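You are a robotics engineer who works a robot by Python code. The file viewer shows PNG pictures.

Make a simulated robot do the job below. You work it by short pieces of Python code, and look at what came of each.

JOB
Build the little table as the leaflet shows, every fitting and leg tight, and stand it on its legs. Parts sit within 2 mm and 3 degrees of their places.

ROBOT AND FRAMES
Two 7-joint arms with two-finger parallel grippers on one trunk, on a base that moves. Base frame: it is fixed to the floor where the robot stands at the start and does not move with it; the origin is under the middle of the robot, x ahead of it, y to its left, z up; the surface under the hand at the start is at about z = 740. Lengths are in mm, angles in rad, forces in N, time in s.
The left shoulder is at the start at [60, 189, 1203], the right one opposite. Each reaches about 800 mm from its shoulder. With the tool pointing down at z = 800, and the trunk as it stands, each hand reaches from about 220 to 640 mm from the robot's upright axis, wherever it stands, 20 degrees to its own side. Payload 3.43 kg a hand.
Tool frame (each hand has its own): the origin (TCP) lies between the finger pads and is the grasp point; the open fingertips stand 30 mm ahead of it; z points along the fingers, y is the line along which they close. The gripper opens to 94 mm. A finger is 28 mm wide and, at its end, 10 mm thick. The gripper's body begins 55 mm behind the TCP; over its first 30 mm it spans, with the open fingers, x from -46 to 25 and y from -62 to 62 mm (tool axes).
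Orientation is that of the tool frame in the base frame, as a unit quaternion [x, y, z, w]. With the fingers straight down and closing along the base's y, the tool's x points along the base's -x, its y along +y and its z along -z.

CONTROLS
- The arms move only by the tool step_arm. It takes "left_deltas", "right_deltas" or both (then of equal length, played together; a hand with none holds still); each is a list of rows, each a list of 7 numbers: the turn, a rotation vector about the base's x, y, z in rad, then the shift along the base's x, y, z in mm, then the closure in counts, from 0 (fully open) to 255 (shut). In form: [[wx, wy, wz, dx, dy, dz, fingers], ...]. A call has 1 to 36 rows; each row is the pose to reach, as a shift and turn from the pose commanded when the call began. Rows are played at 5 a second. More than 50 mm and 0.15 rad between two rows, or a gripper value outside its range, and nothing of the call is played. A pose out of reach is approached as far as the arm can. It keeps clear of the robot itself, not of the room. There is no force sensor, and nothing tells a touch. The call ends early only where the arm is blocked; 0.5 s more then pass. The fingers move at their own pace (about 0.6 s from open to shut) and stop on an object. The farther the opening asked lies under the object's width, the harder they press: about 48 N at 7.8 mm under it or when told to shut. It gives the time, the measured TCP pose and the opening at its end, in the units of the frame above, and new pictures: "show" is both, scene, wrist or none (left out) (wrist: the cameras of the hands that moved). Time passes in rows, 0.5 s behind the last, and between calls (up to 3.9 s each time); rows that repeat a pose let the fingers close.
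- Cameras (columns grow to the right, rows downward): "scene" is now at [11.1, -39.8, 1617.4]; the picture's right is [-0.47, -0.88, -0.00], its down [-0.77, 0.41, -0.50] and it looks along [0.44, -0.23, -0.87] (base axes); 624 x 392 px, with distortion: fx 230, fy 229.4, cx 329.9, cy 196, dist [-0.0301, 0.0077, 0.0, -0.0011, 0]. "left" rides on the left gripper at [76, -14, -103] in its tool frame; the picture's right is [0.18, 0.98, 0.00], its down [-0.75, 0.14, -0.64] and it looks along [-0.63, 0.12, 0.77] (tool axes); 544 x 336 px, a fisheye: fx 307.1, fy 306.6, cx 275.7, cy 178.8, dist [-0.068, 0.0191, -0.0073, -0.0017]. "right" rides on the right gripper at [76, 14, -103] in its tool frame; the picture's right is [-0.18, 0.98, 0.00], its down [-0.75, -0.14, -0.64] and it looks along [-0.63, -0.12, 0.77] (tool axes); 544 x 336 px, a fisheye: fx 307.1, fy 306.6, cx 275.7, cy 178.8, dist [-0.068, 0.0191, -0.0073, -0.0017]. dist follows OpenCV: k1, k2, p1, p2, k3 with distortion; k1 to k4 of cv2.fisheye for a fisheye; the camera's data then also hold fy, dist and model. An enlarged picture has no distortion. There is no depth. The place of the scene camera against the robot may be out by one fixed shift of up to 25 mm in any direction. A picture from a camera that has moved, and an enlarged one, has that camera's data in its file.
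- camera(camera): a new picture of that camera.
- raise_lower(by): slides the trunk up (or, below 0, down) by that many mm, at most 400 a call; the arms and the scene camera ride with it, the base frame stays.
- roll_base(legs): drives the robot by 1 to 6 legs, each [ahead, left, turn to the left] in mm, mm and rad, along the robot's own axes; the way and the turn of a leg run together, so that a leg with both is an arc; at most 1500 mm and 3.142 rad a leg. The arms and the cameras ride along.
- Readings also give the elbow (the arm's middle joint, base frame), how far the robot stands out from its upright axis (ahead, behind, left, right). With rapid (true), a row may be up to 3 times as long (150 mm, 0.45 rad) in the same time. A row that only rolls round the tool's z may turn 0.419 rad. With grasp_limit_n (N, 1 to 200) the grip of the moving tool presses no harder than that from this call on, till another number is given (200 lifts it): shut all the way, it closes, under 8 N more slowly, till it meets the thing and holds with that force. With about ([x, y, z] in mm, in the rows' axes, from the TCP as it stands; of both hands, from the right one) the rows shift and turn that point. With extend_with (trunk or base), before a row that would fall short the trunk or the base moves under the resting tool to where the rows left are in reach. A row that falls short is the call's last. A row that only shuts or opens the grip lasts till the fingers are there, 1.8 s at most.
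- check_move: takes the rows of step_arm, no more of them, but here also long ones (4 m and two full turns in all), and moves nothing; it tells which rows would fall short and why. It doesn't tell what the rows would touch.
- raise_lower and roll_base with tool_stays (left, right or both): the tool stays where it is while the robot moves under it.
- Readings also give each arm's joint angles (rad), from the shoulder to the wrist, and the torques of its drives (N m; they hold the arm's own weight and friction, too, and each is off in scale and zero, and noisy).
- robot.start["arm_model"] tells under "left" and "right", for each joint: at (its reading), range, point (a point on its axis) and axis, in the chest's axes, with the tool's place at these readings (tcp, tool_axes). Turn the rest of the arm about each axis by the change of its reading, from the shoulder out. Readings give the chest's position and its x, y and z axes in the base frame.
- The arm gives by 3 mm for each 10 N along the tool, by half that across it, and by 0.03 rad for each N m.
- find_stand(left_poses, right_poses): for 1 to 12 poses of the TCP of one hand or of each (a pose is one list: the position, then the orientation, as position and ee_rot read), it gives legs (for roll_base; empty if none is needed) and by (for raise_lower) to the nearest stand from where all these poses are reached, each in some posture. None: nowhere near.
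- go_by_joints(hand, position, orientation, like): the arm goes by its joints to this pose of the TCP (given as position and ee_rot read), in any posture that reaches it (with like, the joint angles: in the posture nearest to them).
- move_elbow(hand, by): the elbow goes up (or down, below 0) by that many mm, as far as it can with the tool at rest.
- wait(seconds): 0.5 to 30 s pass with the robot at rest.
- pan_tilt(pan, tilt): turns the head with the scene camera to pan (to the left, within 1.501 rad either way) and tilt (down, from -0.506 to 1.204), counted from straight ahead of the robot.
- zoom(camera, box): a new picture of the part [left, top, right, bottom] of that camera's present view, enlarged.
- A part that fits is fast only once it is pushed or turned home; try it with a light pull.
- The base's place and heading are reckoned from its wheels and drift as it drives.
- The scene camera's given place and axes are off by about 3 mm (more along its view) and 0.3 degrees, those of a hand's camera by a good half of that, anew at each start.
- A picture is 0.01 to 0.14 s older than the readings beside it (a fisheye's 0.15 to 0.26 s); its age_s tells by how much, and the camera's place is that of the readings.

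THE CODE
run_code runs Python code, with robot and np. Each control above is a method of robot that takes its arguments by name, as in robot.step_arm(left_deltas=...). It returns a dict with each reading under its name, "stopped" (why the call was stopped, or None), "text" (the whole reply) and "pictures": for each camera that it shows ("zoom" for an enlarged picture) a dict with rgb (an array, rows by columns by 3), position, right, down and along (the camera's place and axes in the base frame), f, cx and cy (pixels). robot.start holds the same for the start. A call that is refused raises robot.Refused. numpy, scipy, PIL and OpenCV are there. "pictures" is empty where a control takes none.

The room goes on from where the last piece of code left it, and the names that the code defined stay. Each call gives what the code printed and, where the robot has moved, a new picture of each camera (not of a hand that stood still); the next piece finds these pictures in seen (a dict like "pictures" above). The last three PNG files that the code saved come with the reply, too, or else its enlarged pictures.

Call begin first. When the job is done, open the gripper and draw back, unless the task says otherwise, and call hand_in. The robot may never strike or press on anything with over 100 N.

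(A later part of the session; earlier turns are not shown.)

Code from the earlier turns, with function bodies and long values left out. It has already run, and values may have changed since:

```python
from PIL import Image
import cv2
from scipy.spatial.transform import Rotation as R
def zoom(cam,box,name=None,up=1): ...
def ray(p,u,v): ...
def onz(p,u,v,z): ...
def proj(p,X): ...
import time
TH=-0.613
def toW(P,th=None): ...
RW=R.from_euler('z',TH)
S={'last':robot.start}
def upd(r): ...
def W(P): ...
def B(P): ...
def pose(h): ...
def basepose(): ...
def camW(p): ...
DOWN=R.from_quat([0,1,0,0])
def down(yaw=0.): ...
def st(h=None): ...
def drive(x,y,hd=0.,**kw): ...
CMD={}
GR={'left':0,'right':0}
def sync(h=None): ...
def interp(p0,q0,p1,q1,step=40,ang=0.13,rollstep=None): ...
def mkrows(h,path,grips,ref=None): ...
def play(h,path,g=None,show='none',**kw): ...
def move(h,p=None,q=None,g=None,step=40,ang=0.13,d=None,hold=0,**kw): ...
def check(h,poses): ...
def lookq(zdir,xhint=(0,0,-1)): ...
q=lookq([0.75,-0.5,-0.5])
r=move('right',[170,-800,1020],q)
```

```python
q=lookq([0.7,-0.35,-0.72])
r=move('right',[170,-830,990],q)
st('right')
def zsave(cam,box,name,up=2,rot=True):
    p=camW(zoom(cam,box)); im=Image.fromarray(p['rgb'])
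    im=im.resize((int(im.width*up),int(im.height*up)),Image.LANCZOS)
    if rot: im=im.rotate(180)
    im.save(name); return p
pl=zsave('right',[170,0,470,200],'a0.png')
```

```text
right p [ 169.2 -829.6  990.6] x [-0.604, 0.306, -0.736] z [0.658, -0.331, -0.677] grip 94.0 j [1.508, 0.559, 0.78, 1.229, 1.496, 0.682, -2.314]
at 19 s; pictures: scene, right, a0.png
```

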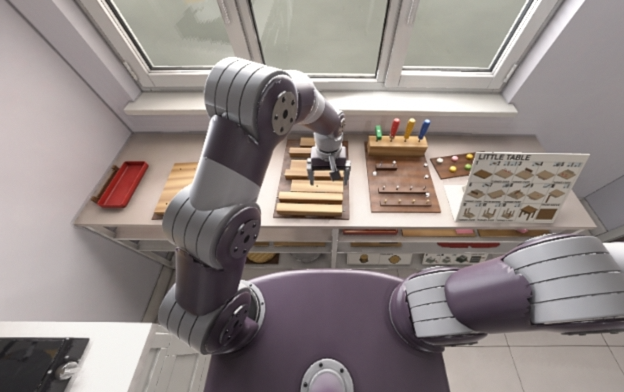

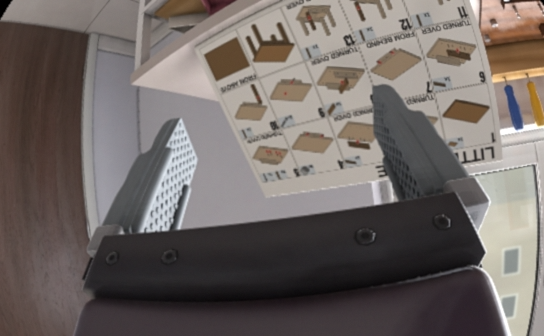

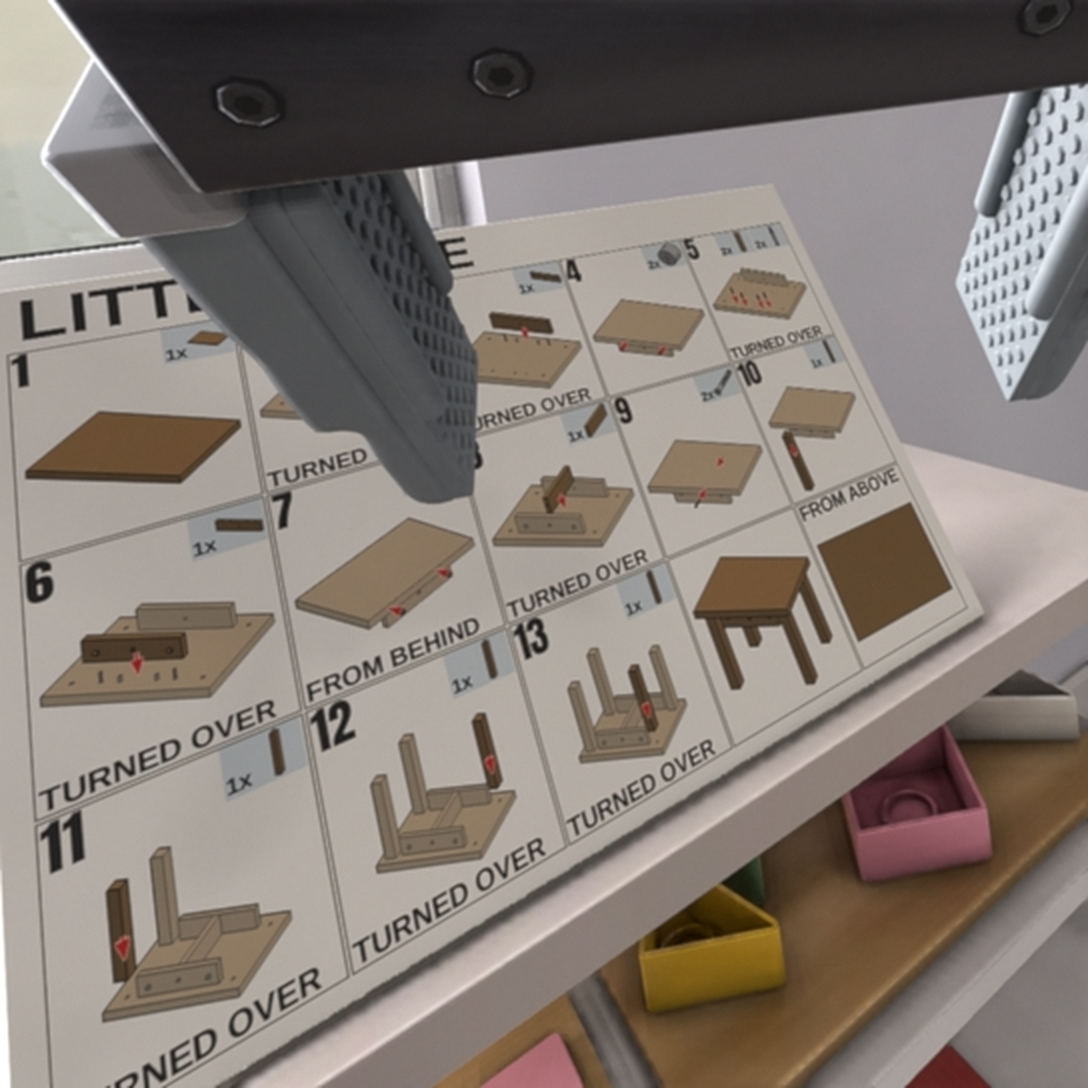

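```python
def mosaic(ims,name,cols=2,size=620):
    ims=[Image.fromarray(i) if isinstance(i,np.ndarray) else i for i in ims]
    ims=[i.resize((size,int(size*i.height/i.width)),Image.LANCZOS) for i in ims]
    h=max(i.height for i in ims); rows=(len(ims)+cols-1)//cols
    M=Image.new('RGB',(cols*size,rows*h))
    for k,i in enumerate(ims): M.paste(i,((k%cols)*size,(k//cols)*h))
    M.save(name)
def zc(cam,u,v,s=40): 
    return camW(zoom(cam,[u-s,v-s*0.617,u+s,v+s*0.617]))
ims=[zc('right',u,v,s)['rgb'][::-1,::-1] for u,v,s in [(450,55,46),(397,65,46),(340,80,46),(290,92,46)]]
mosaic(ims,'a0.png')
ims=[zc('right',u,v,s)['rgb'][::-1,::-1] for u,v,s in [(255,155,46),(325,142,46),(265,45,46),(320,29,46)]]
mosaic(ims,'a1.png')
```

```text
at 19 s; pictures: a0.png, a1.png
```

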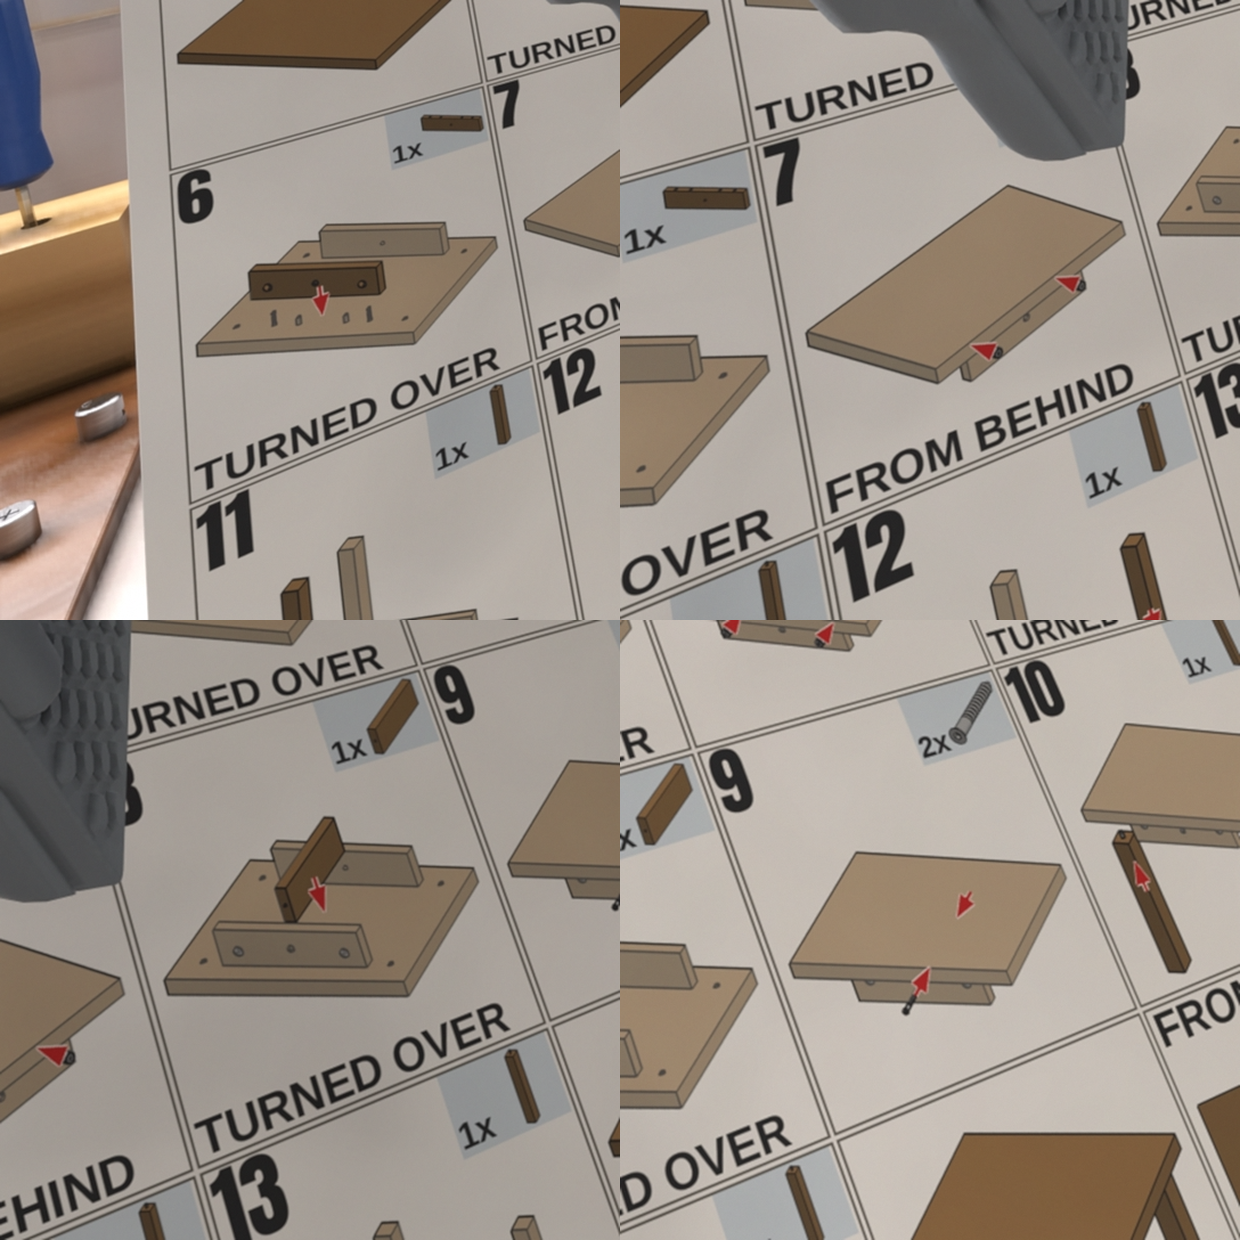

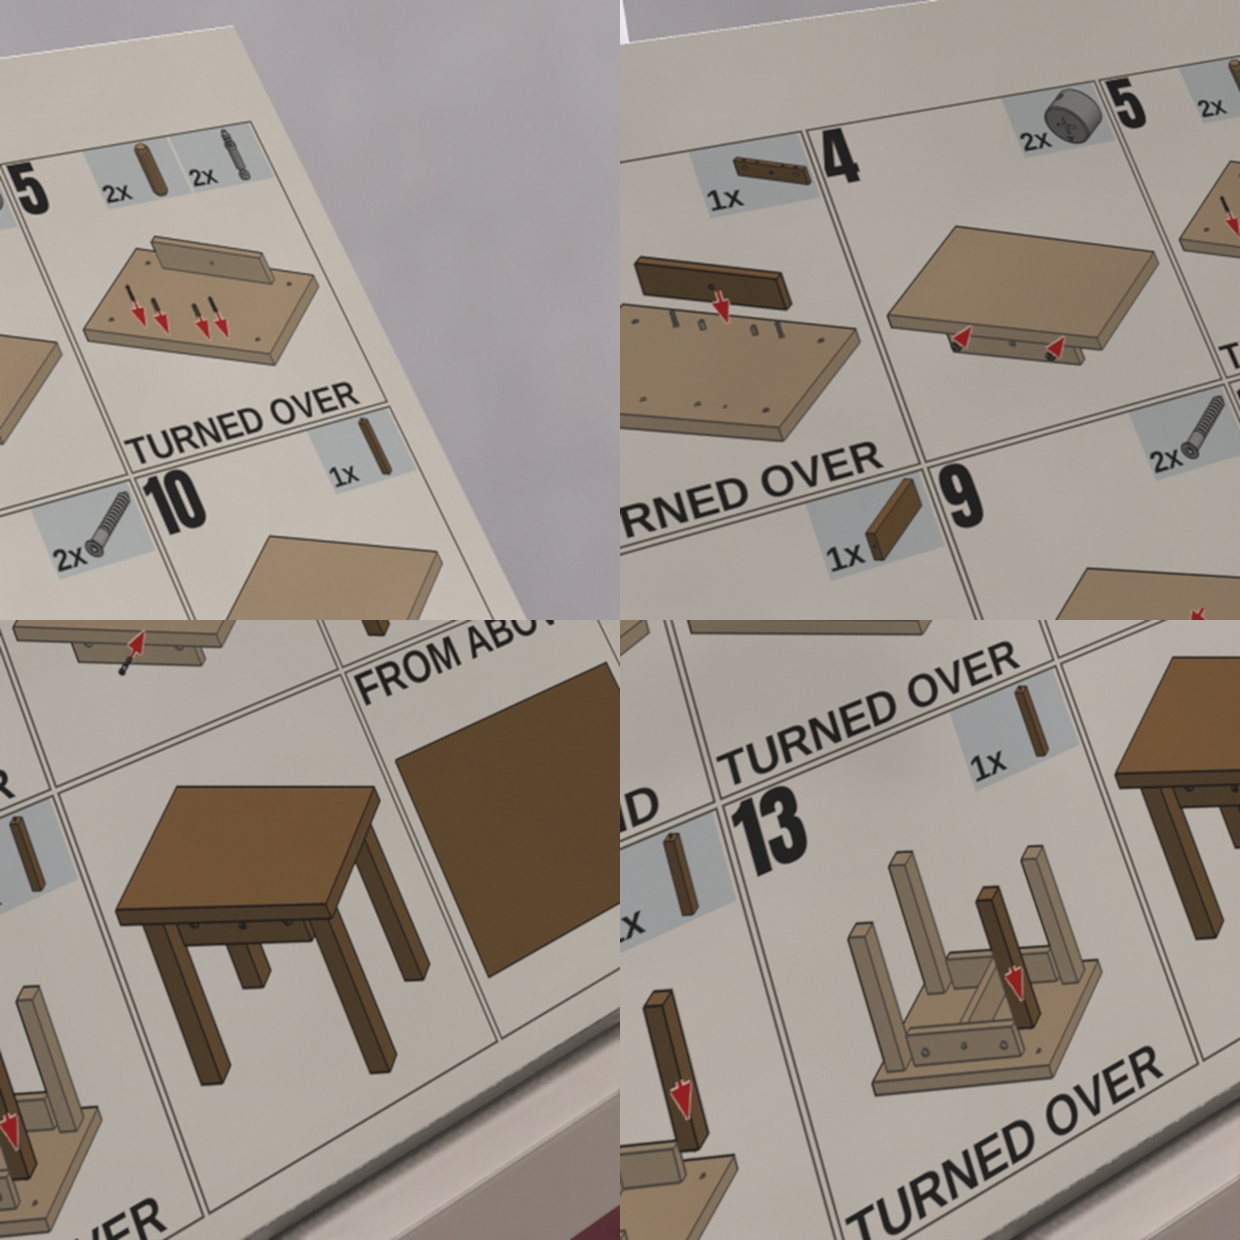

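```python
q=down(0.6)
r=move('right',[150,-600,1030],down(0))
r=move('right',[180,-520,1030],down(0))
st('right')
r=move('right',q=R.from_euler('y',0.45)*R.from_euler('x',0.3)*down(0))
st('right')
pb=camW(robot.camera(camera='right')['pictures']['right'])
Image.fromarray(pb['rgb']).resize((1088,672),Image.LANCZOS).save('a0.png')
```

```text
right p [ 178.2 -519.1 1031.2] x [-1.0, -0.002, 0.003] z [-0.003, -0.005, -1.0] grip 94.0 j [0.806, 0.103, 0.45, 2.255, -0.016, 0.33, -0.778]
right p [ 178.4 -518.5 1030.9] x [-0.9, -0.001, 0.436] z [-0.417, 0.294, -0.86] grip 94.0 j [0.756, 0.485, 0.258, 1.955, -0.079, 0.976, -0.613]
at 24 s; pictures: scene, right, a0.png
```

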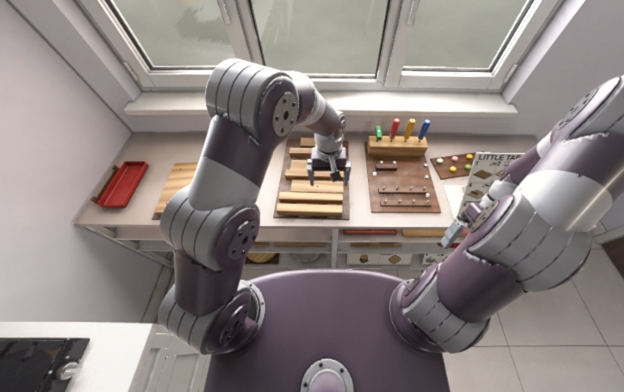

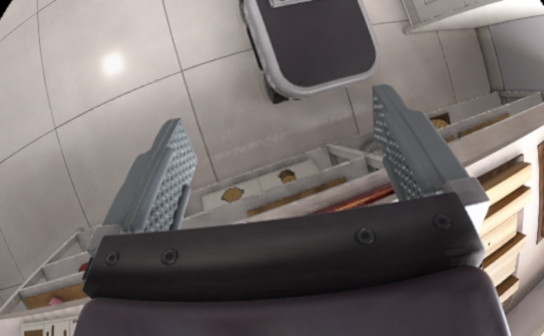

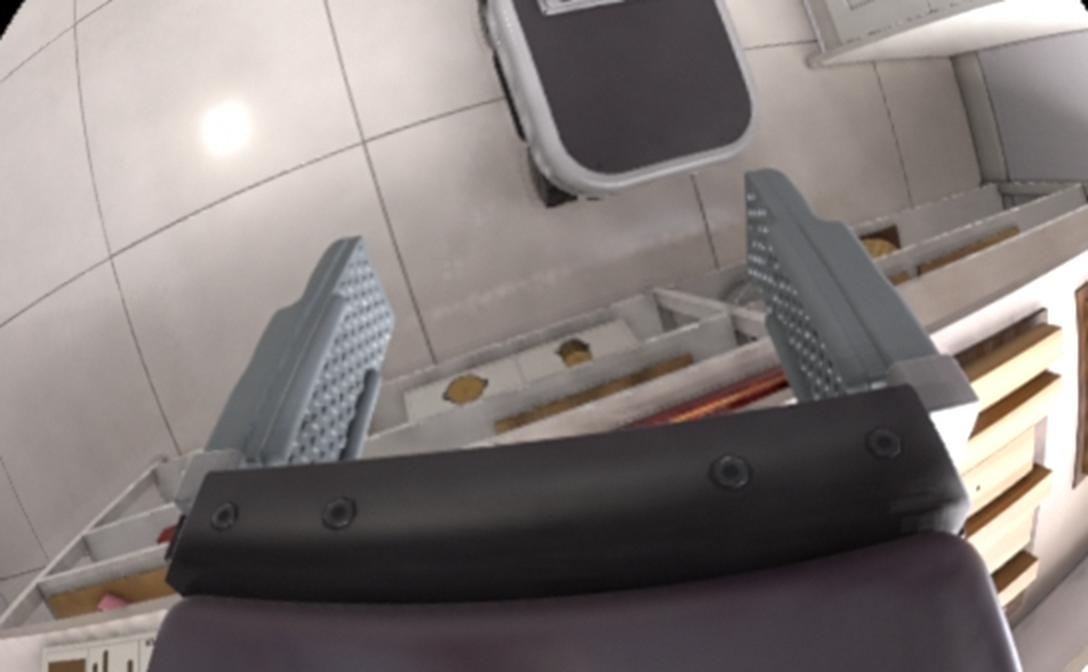

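```python
b=basepose()
for z in (150,200,250,300,350):
    print(z,[ (onz(pb,u/2,v/2,z)-[b[0],b[1],0])[:2].round(0).tolist() for u,v in [(670,178),(610,195),(730,158),(520,110),(490,20),(755,100),(735,20)]])
print('wheel',[(onz(pb,u/2,v/2,z)-[b[0],b[1],0]).round(0) for u,v,z in [(548,207,50),(575,199,50)]])
print('counter foot',onz(pb,815/2,62/2,0),onz(pb,950/2,57/2,0),'shelf',onz(pb,655/2,292/2,100),onz(pb,380/2,388/2,100))
sc=camW(seen['scene'])
for z in (800,850,900): print(z,onz(sc,155,323,z),onz(sc,10,322,z),onz(sc,135,390,z))
print('worktop',[onz(sc,u,v,740).round(0) for u,v in [(75,224),(330,226),(596,228),(133,133),(330,134),(540,136)]])
print('mat1',[onz(sc,u,v,745).round(0) for u,v in [(274,217),(349,218),(288,139),(349,139)]])
print('tray',[onz(sc,u,v,745).round(0) for u,v in [(371,211),(440,212),(364,142),(430,158),(153,218)]])
```

```text
150 [[230.0, 26.0], [231.0, -89.0], [221.0, 154.0], [48.0, -194.0], [-129.0, -195.0], [122.0, 246.0], [-45.0, 264.0]]
200 [[229.0, 5.0], [231.0, -104.0], [221.0, 127.0], [57.0, -203.0], [-111.0, -204.0], [127.0, 215.0], [-32.0, 231.0]]
250 [[229.0, -15.0], [230.0, -119.0], [221.0, 101.0], [65.0, -213.0], [-94.0, -214.0], [132.0, 183.0], [-18.0, 199.0]]
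300 [[229.0, -36.0], [230.0, -134.0], [221.0, 74.0], [74.0, -222.0], [-76.0, -223.0], [137.0, 152.0], [-5.0, 167.0]]
350 [[228.0, -56.0], [229.0, -148.0], [221.0, 47.0], [83.0, -232.0], [-59.0, -233.0], [142.0, 120.0], [8.0, 135.0]]
wheel [array([ 221., -179.,   50.]), array([ 221., -127.,   50.])]
counter foot [-29.34 395.29   0.  ] [-16.66 938.99   0.  ] shelf [ 357.11 -192.81  100.  ] [ 362.03 -717.06  100.  ]
800 [  1.56 405.76 800.  ] [ -4.32 873.64 800.  ] [-164.72  392.76  800.  ]
850 [ -0.77 371.86 850.  ] [ -6.29 811.31 850.  ] [-156.95  359.65  850.  ]
900 [ -3.11 337.95 900.  ] [ -8.27 748.97 900.  ] [-149.18  326.53  900.  ]
worktop [array([370., 957., 740.]), array([ 379., -146.,  740.]), array([  381., -1290.,   740.]), array([940., 977., 740.]), array([ 938., -138.,  740.]), array([  947., -1321.,   740.])]
mat1 [array([416.,  95., 745.]), array([ 415., -226.,  745.]), array([890.,  89., 745.]), array([ 895., -241.,  745.])]
tray [array([ 451., -323.,  745.]), array([ 449., -626.,  745.]), array([ 873., -321.,  745.]), array([ 764., -652.,  745.]), array([402., 621., 745.])]
at 24 s; pictures: none, as the robot has not moved
```

```python
r=move('right',[300,-500,1030],down(0))
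r=drive(60,-100,0)
r=move('left',[560,-70,980],down(0))
r=move('right',[520,-470,1000],down(0))
st()
pL1=zsave('left',[100,0,450,216],'a0.png')
pR1=zsave('right',[100,0,450,216],'a1.png')
```

```text
left p [649.1 -43.3 991.9] x [-1.0, 0.007, -0.001] z [0.001, 0.003, -1.0] grip 94.0 j [-0.244, 1.084, -0.023, 1.122, -0.003, 0.955, 0.236]
right p [ 639.7 -424.  1000.6] x [-1.0, 0.015, 0.005] z [-0.005, 0.003, -1.0] grip 94.0 j [0.253, 1.011, 0.054, 1.121, 0.0, 0.96, -0.237]
base [62.493, -101.533, 0.002] chest z 1204.7 out [633.0, 253.0, 267.0, 385.0] t 31.4 stopped None
at 31 s; pictures: scene, right, left, a0.png, a1.png
```

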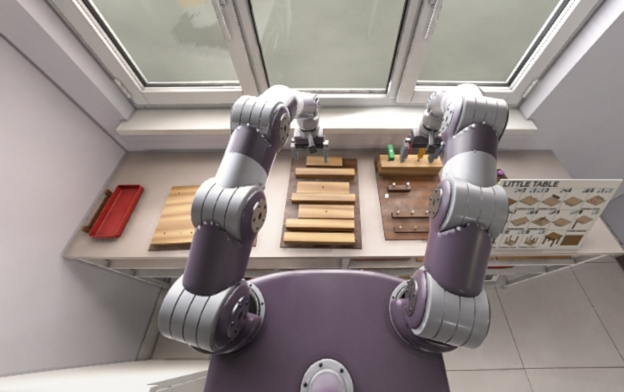

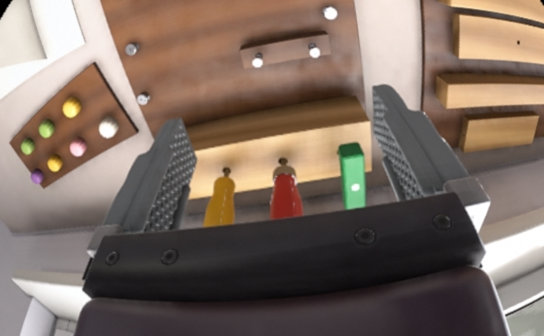

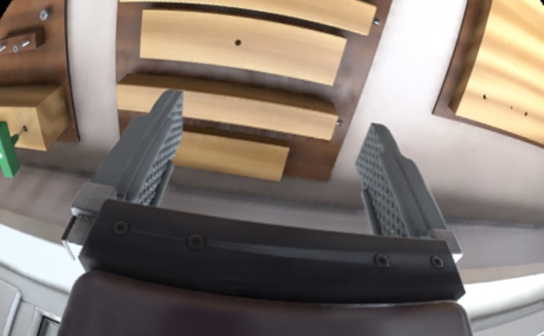

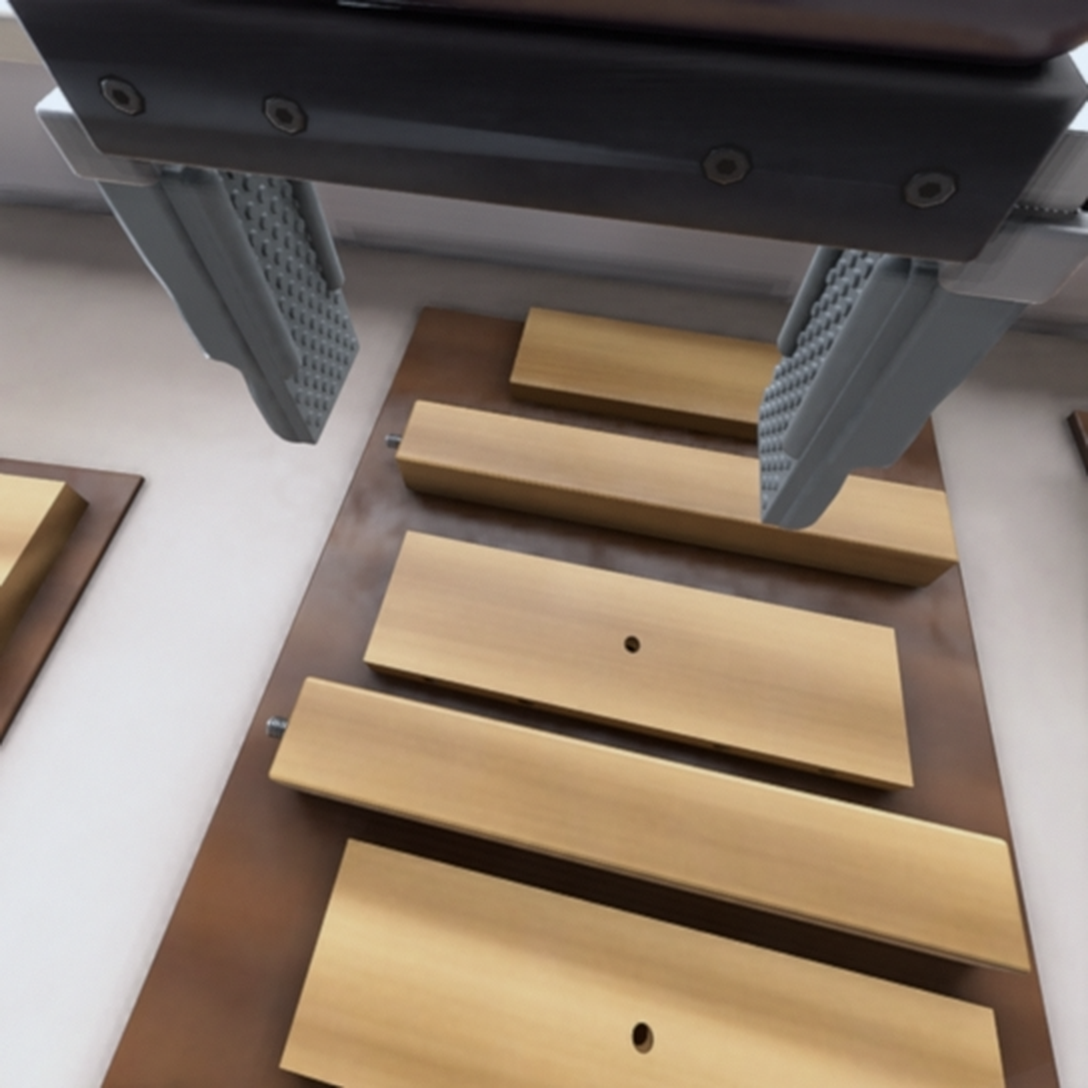

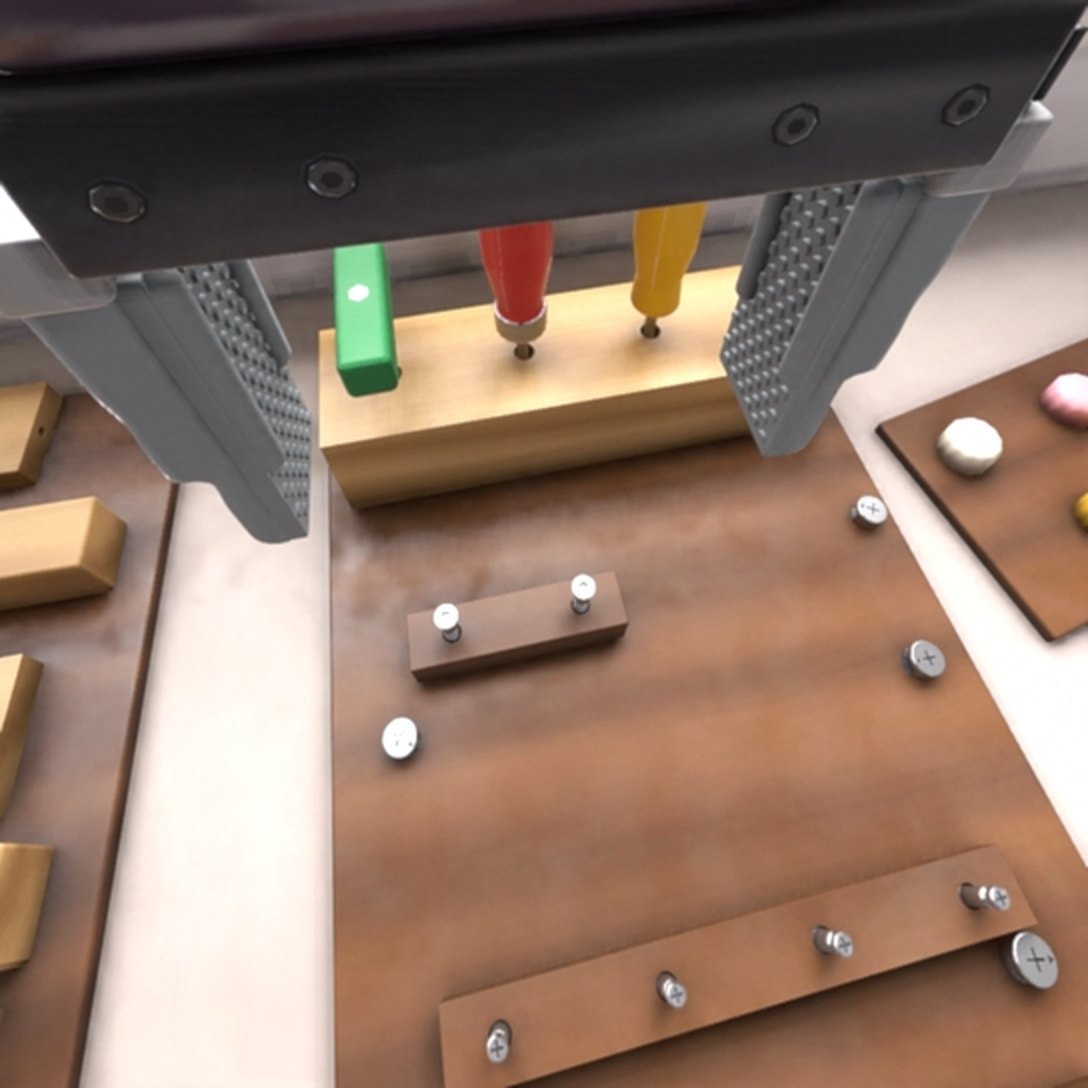

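```python
sync()
def drive(x,y,hd=0.,**kw):
    b=basepose(); d=R.from_euler('z',-b[2]).apply([x-b[0],y-b[1],0])
    legs=[]
    if np.hypot(d[0],d[1])>1: legs.append([float(d[0]),float(d[1]),0.])
    if abs(hd-b[2])>0.01: legs.append([0.,0.,float(hd-b[2])])
    r=upd(robot.roll_base(legs=legs,**kw)); sync()
    if r['stopped']: print('STOPPED',r['stopped'])
    return r
def lift(by,**kw):
    r=upd(robot.raise_lower(by=float(by),**kw)); sync()
    if r['stopped']: print('STOPPED',r['stopped'])
    return r
move('right',[500,-400,1000],down(0))
pR2=zsave('right',[100,0,450,216],'a1.png')
move('left',[500,-60,990],down(0))
pL2=zsave('left',[100,0,450,216],'a0.png')
r=drive(80,50,0)
move('left',[480,380,980],down(0))
st()
pL3=zsave('left',[100,0,450,216],'a2.png')
```

```text
left p [481.1 381.5 978.4] x [-1.0, -0.002, 0.001] z [-0.001, -0.003, -1.0] grip 94.0 j [0.401, 0.553, 0.304, 1.864, 0.005, 0.421, -0.407]
right p [ 516.  -250.1 1001.9] x [-1.0, -0.004, -0.003] z [0.003, -0.003, -1.0] grip 94.0 j [0.286, 0.525, 0.309, 1.768, 0.0, 0.534, -0.288]
base [79.125, 48.81, 0.002] chest z 1204.9 out [486.0, 260.0, 395.0, 361.0] t 38.5 stopped None
at 38 s; pictures: scene, right, left, a1.png, a0.png, a2.png
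```

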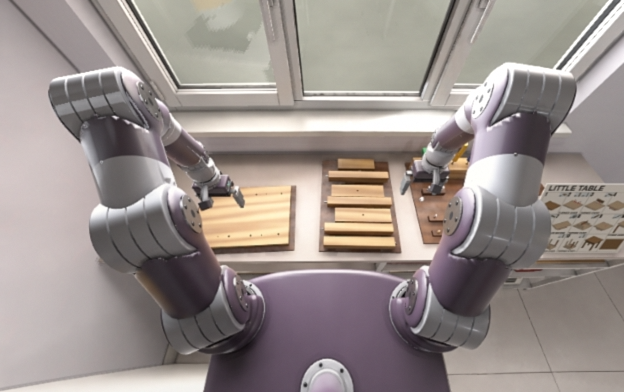

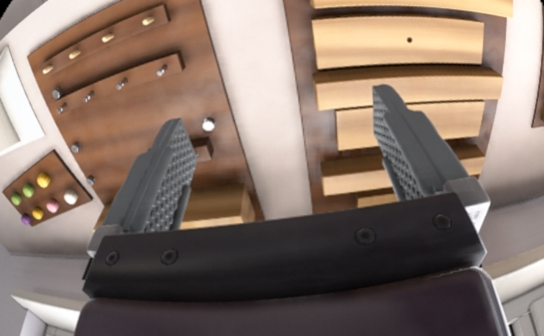

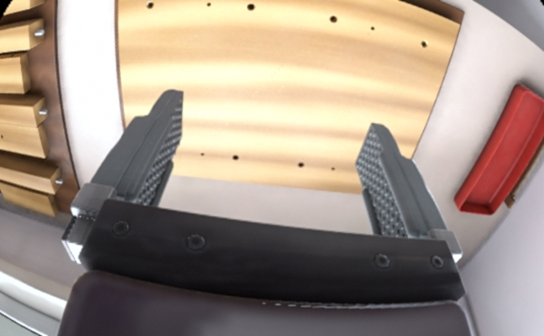

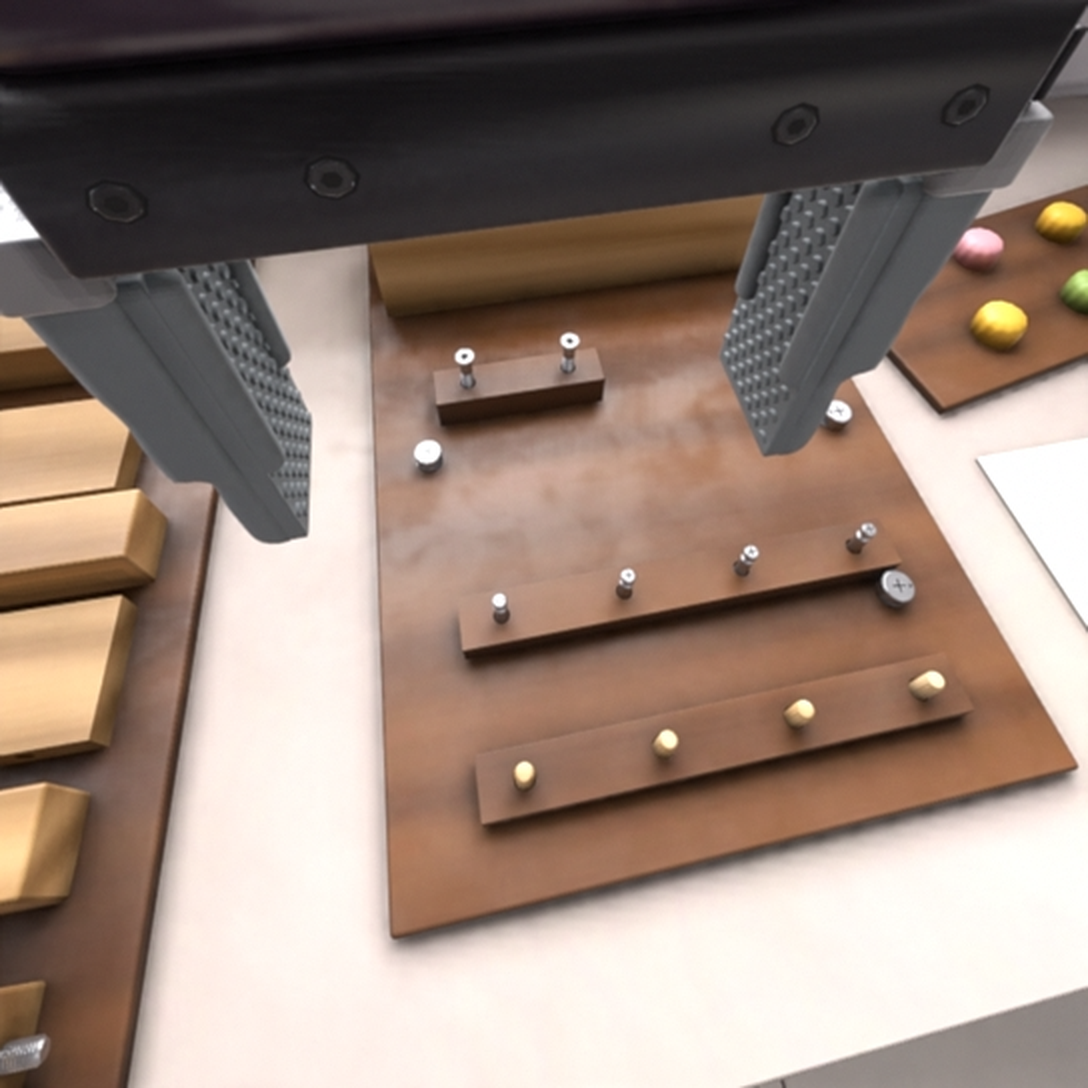

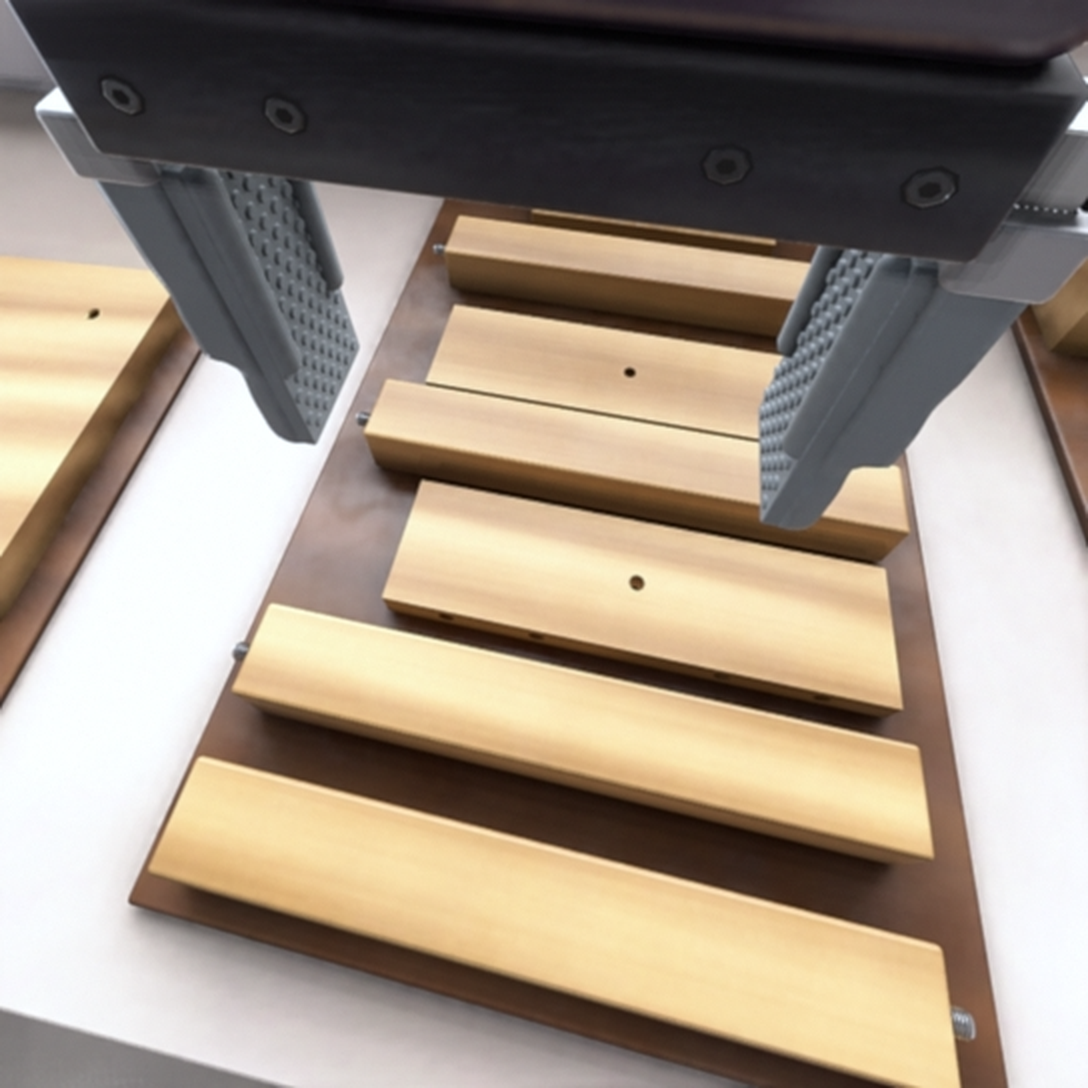

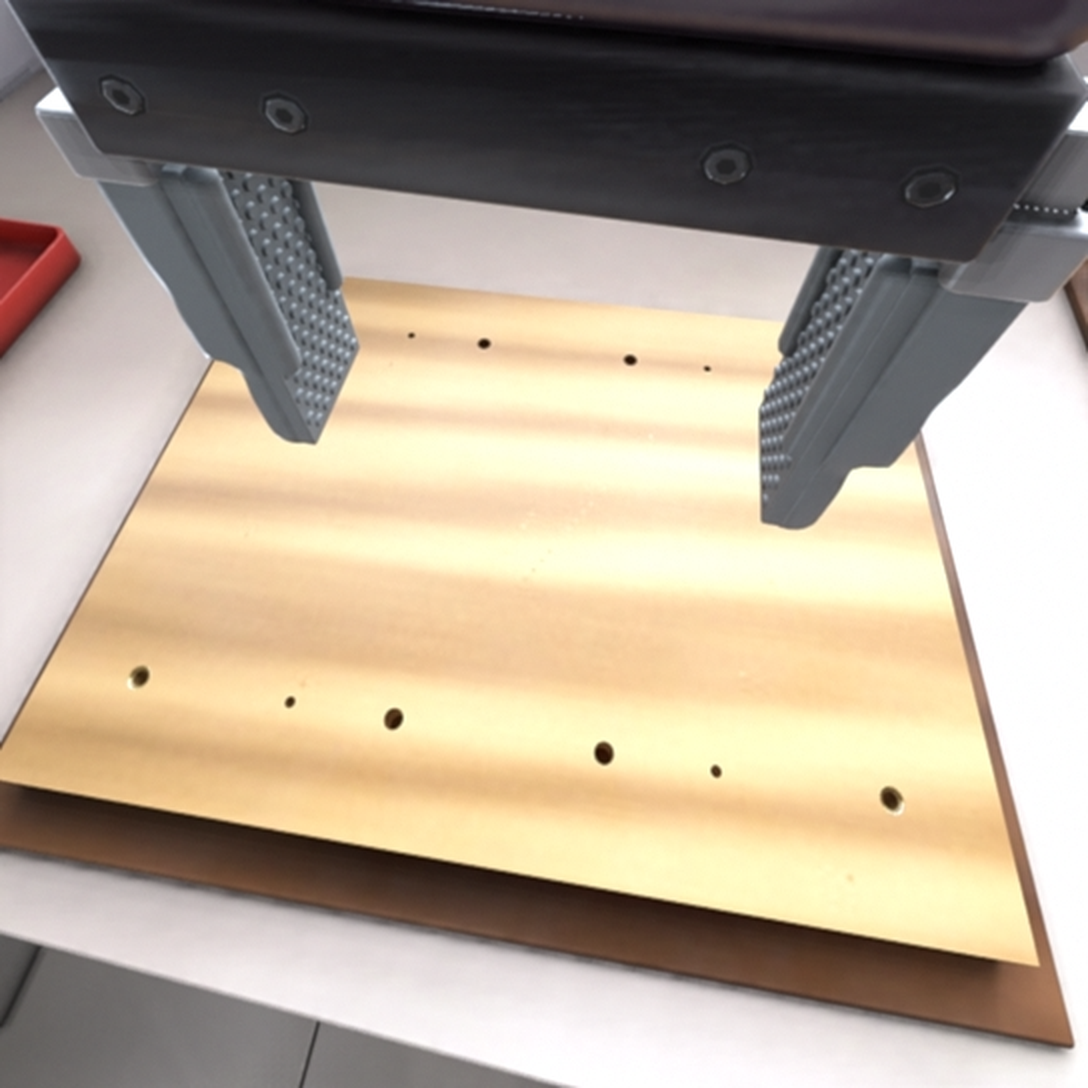

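```python
def sv(U,V,n=1088,up=2): return ((n-U)/up-0.5,(n-V)/up-0.5)
pts=[(139,677),(290,702),(394,719),(604,753),(716,771),(891,799),(411,335),(484,343),(630,360),(707,368),(1039,965)]
for z in (765,775):
    print(z); print(np.array([onz(pL3,*sv(*uv),z) for uv in pts]))
H0=[onz(pL3,*sv(*uv),772) for uv in pts[:10]]
def wcam(h): return camW(robot.camera(camera=h)['pictures'][h])
def zat(cam,X,s=45,pc=None):
    pc=pc or wcam(cam); u,v=proj(pc,X)[0]
    Hh,Ww=pc['rgb'].shape[:2]
    if not(0<u<Ww and 0<v<Hh): return None
    sy=s*Hh/Ww
    u=min(max(u,s),Ww-s); v=min(max(v,sy),Hh-sy)
    return camW(zoom(cam,[float(u-s),float(v-sy),float(u+s),float(v+sy)]))
t0=time.time(); pc=wcam('left')
zs=[zat('left',X,45,pc) for X in H0[:4]]
print(time.time()-t0,[(z['f'],z['cx'],z['cy'],z['rgb'].shape) for z in zs],pc['position'],pc['right'],zs[0]['position'],zs[0]['right'])
def crop(p,X,r=60):
    u,v=proj(p,X)[0]; return cv2.getRectSubPix(p['rgb'],(2*r,2*r),(float(u),float(v)))
mosaic([crop(z,X) for z,X in zip(zs,H0)],'a0.png',4,300)
```

```text
765
[[438.24 542.43 765.  ]
 [441.36 476.91 765.  ]
 [443.51 433.34 765.  ]
 [447.78 348.88 765.  ]
 [450.01 305.64 765.  ]
 [453.42 240.41 765.  ]
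 [632.9  486.63 765.  ]
 [635.23 443.18 765.  ]
 [639.05 358.53 765.  ]
 [641.68 315.2  765.  ]
 [415.23 197.89 765.  ]]
775
[[437.17 536.86 775.  ]
 [440.19 473.42 775.  ]
 [442.27 431.23 775.  ]
 [446.41 349.45 775.  ]
 [448.57 307.58 775.  ]
 [451.87 244.42 775.  ]
 [625.66 482.83 775.  ]
 [627.91 440.75 775.  ]
 [631.61 358.79 775.  ]
 [634.16 316.84 775.  ]
 [414.89 203.25 775.  ]]
5.5973076820373535 [(1052.4, -392.8, 868.2, (544, 544, 3)), (1295.3, -237.5, 1043.5, (544, 544, 3)), (1477.7, -64.9, 1121.1, (544, 544, 3)), (1561.1, 423.8, 1151.9, (544, 544, 3))] [ 404.51  366.81 1080.3 ] [-0.19  0.98 -0.  ] [ 404.51  366.81 1080.3 ] [-0.19  0.98 -0.  ]
at 38 s; pictures: a0.png
```

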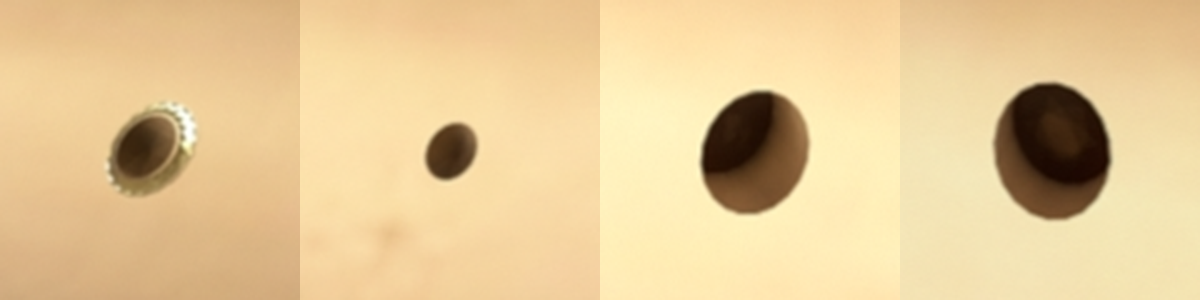

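```python
from scipy import ndimage as ndi
from scipy.optimize import least_squares
EX,EY,EZ=np.eye(3)
def rect(p,X,e1=-EY,e2=-EX,half=10,ppm=10,halfv=None):
    # image: columns along e1, rows along e2; default = seen from above with the window on top
    halfv=halfv or half
    a=(np.arange(int(2*half*ppm))+0.5)/ppm-half; b=(np.arange(int(2*halfv*ppm))+0.5)/ppm-halfv
    A,Bb=np.meshgrid(a,b)
    P=np.array(X,float)+A[...,None]*e1+Bb[...,None]*e2
    uv=proj(p,P.reshape(-1,3)).reshape(len(b),len(a),2).astype(np.float32)
    return cv2.remap(p['rgb'],uv[...,0],uv[...,1],cv2.INTER_CUBIC,borderMode=cv2.BORDER_CONSTANT)
def fitcirc(P):
    A=np.c_[2*P,np.ones(len(P))]; s=np.linalg.lstsq(A,(P**2).sum(1),rcond=None)[0]
    return s[:2],np.sqrt(s[2]+s[0]**2+s[1]**2)
def findhole(p,X,dia,e1=-EY,e2=-EX,half=12,ppm=10,thr=0.72,tol=0.25):
    im=rect(p,X,e1,e2,half,ppm); g=im[...,:2].astype(float).mean(2)
    bg=np.percentile(g,70)
    m=ndi.binary_fill_holes(ndi.binary_opening(g<thr*bg,iterations=2))
    lab,n=ndi.label(m); best=None
    for i in range(1,n+1):
        mm=lab==i
        if mm[0].any() or mm[-1].any() or mm[:,0].any() or mm[:,-1].any(): continue
        d=2*np.sqrt(mm.sum()/np.pi)/ppm
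        if abs(d/dia-1)>tol: continue
        c=max(cv2.findContours(mm.astype(np.uint8),cv2.RETR_EXTERNAL,cv2.CHAIN_APPROX_NONE)[0],key=len)[:,0].astype(float)
        cc,rr=fitcirc(c); res=np.std(np.linalg.norm(c-cc,axis=1))/ppm
        if res>0.25: continue
        xy=(cc+0.5)/ppm-half
        if best is None or np.hypot(*xy)<best[3]: best=(np.array(X)+xy[0]*e1+xy[1]*e2,d,res,np.hypot(*xy))
    return None if best is None else best[:3]
for z,X,d in zip(zs[1:],H0[1:4],(4.5,8,8)): print(findhole(z,X,d))
def nocam(p): return {k:v for k,v in p.items() if k!='rgb'}
def collect(h,poses,holes,obs):
    for pp,q in poses:
        t=check(h,[(pp,q)])
        if 'every row is in reach' not in t: print('skip',pp,t[:80]); continue
        r=move(h,pp,q,hold=2)
        if r['stopped']: break
        pc=wcam(h); n=0
        for k,(X,d) in holes.items():
            z=zat(h,X,45,pc)
            if z is None: continue
            f=findhole(z,X,d)
            if f is None: continue
            obs.append((k,nocam(z),proj(z,f[0])[0],f[1],pose(h))); n+=1
        print(np.round(pp),n,'err',(pose(h)[0]-pp).round(1),((pose(h)[1]*q.inv()).as_rotvec()*1000).round(0))
lift(-100)
st()
holesL={1:(H0[1],4.5),2:(H0[2],8),3:(H0[3],8),4:(H0[4],4.5)}
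C=(H0[2]+H0[3])/2
ps=[]
for yaw,tx,ty,dist in [(0,0,0,130),(0,0,0,70),(0.7,0,0,90),(1.4,0,0,90),(2.1,0,0,110),(0,0.35,0,100),(0,-0.35,0,100),(0,0,0.35,100),(0,0,-0.35,100),(-0.7,0,0,90),(-1.4,0,0,90),(-2.0,0,0,110)]:
    q=R.from_rotvec([tx,ty,0])*down(yaw)
    ps.append((C-q.apply([-15,0,dist]),q))
obsL=[]
collect('left',ps,holesL,obsL)
print(len(obsL))
```

```text
(array([440.64, 474.63, 772.  ]), np.float64(4.218991447656368), np.float64(0.029343162299571967))
(array([442.78, 432.26, 772.  ]), np.float64(7.766987165532849), np.float64(0.034643828212254715))
(array([446.89, 349.47, 772.  ]), np.float64(7.807046625099163), np.float64(0.029869133682470454))
left p [481.5 381.1 880.2] x [-1.0, -0.002, 0.001] z [-0.001, -0.003, -1.0] grip 94.0 j [0.4, 0.564, 0.288, 1.873, 0.005, 0.415, -0.403]
right p [ 516.  -248.3  902.6] x [-1.0, -0.004, -0.003] z [0.003, -0.003, -1.0] grip 94.0 j [0.284, 0.517, 0.328, 1.756, 0.0, 0.536, -0.286]
base [79.044, 48.752, 0.002] chest z 1106.1 out [486.0, 260.0, 394.0, 360.0] t 40.3 stopped None
[430. 391. 902.] 4 err [ 0.7 -1.5 -1.1] [-3.  1.  2.]
[430. 391. 842.] 3 err [-0.6 -0.4 -0.1] [-3.  1.  2.]
[433. 381. 862.] 4 err [-0.8 -0.1 -0.7] [3. 2. 3.]
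[442. 376. 862.] 3 err [ 0.3 -0.2  0.7] [2. 3. 3.]
[452. 378. 882.] 4 err [ 1.6 -0.5 -1.9] [3. 5. 0.]
[430. 356. 866.] 3 err [-0.3 -0.6 -1.3] [ 2. -1.  2.]
[430. 425. 866.] 3 err [ 0.2 -0.3  0.4] [ 2. -5.  1.]
[465. 391. 871.] 4 err [-0.2  0.1 -0.1] [ 5. -5. -0.]
[396. 391. 861.] 4 err [ 0.2  0.  -1. ] [ 5. -3. -3.]
[433. 400. 862.] 4 err [-0.   0.5 -0.3] [-2. -6.  0.]
[442. 405. 862.] 3 err [-1.3 -0.5 -0.4] [-7. -1.  0.]
[451. 404. 882.] 3 err [ 0.6 -1.4  0.6] [-4. -2. -3.]
42
at 63 s; pictures: scene, right, left, 140_zoom.png, 141_zoom.png, 142_zoom.png
```

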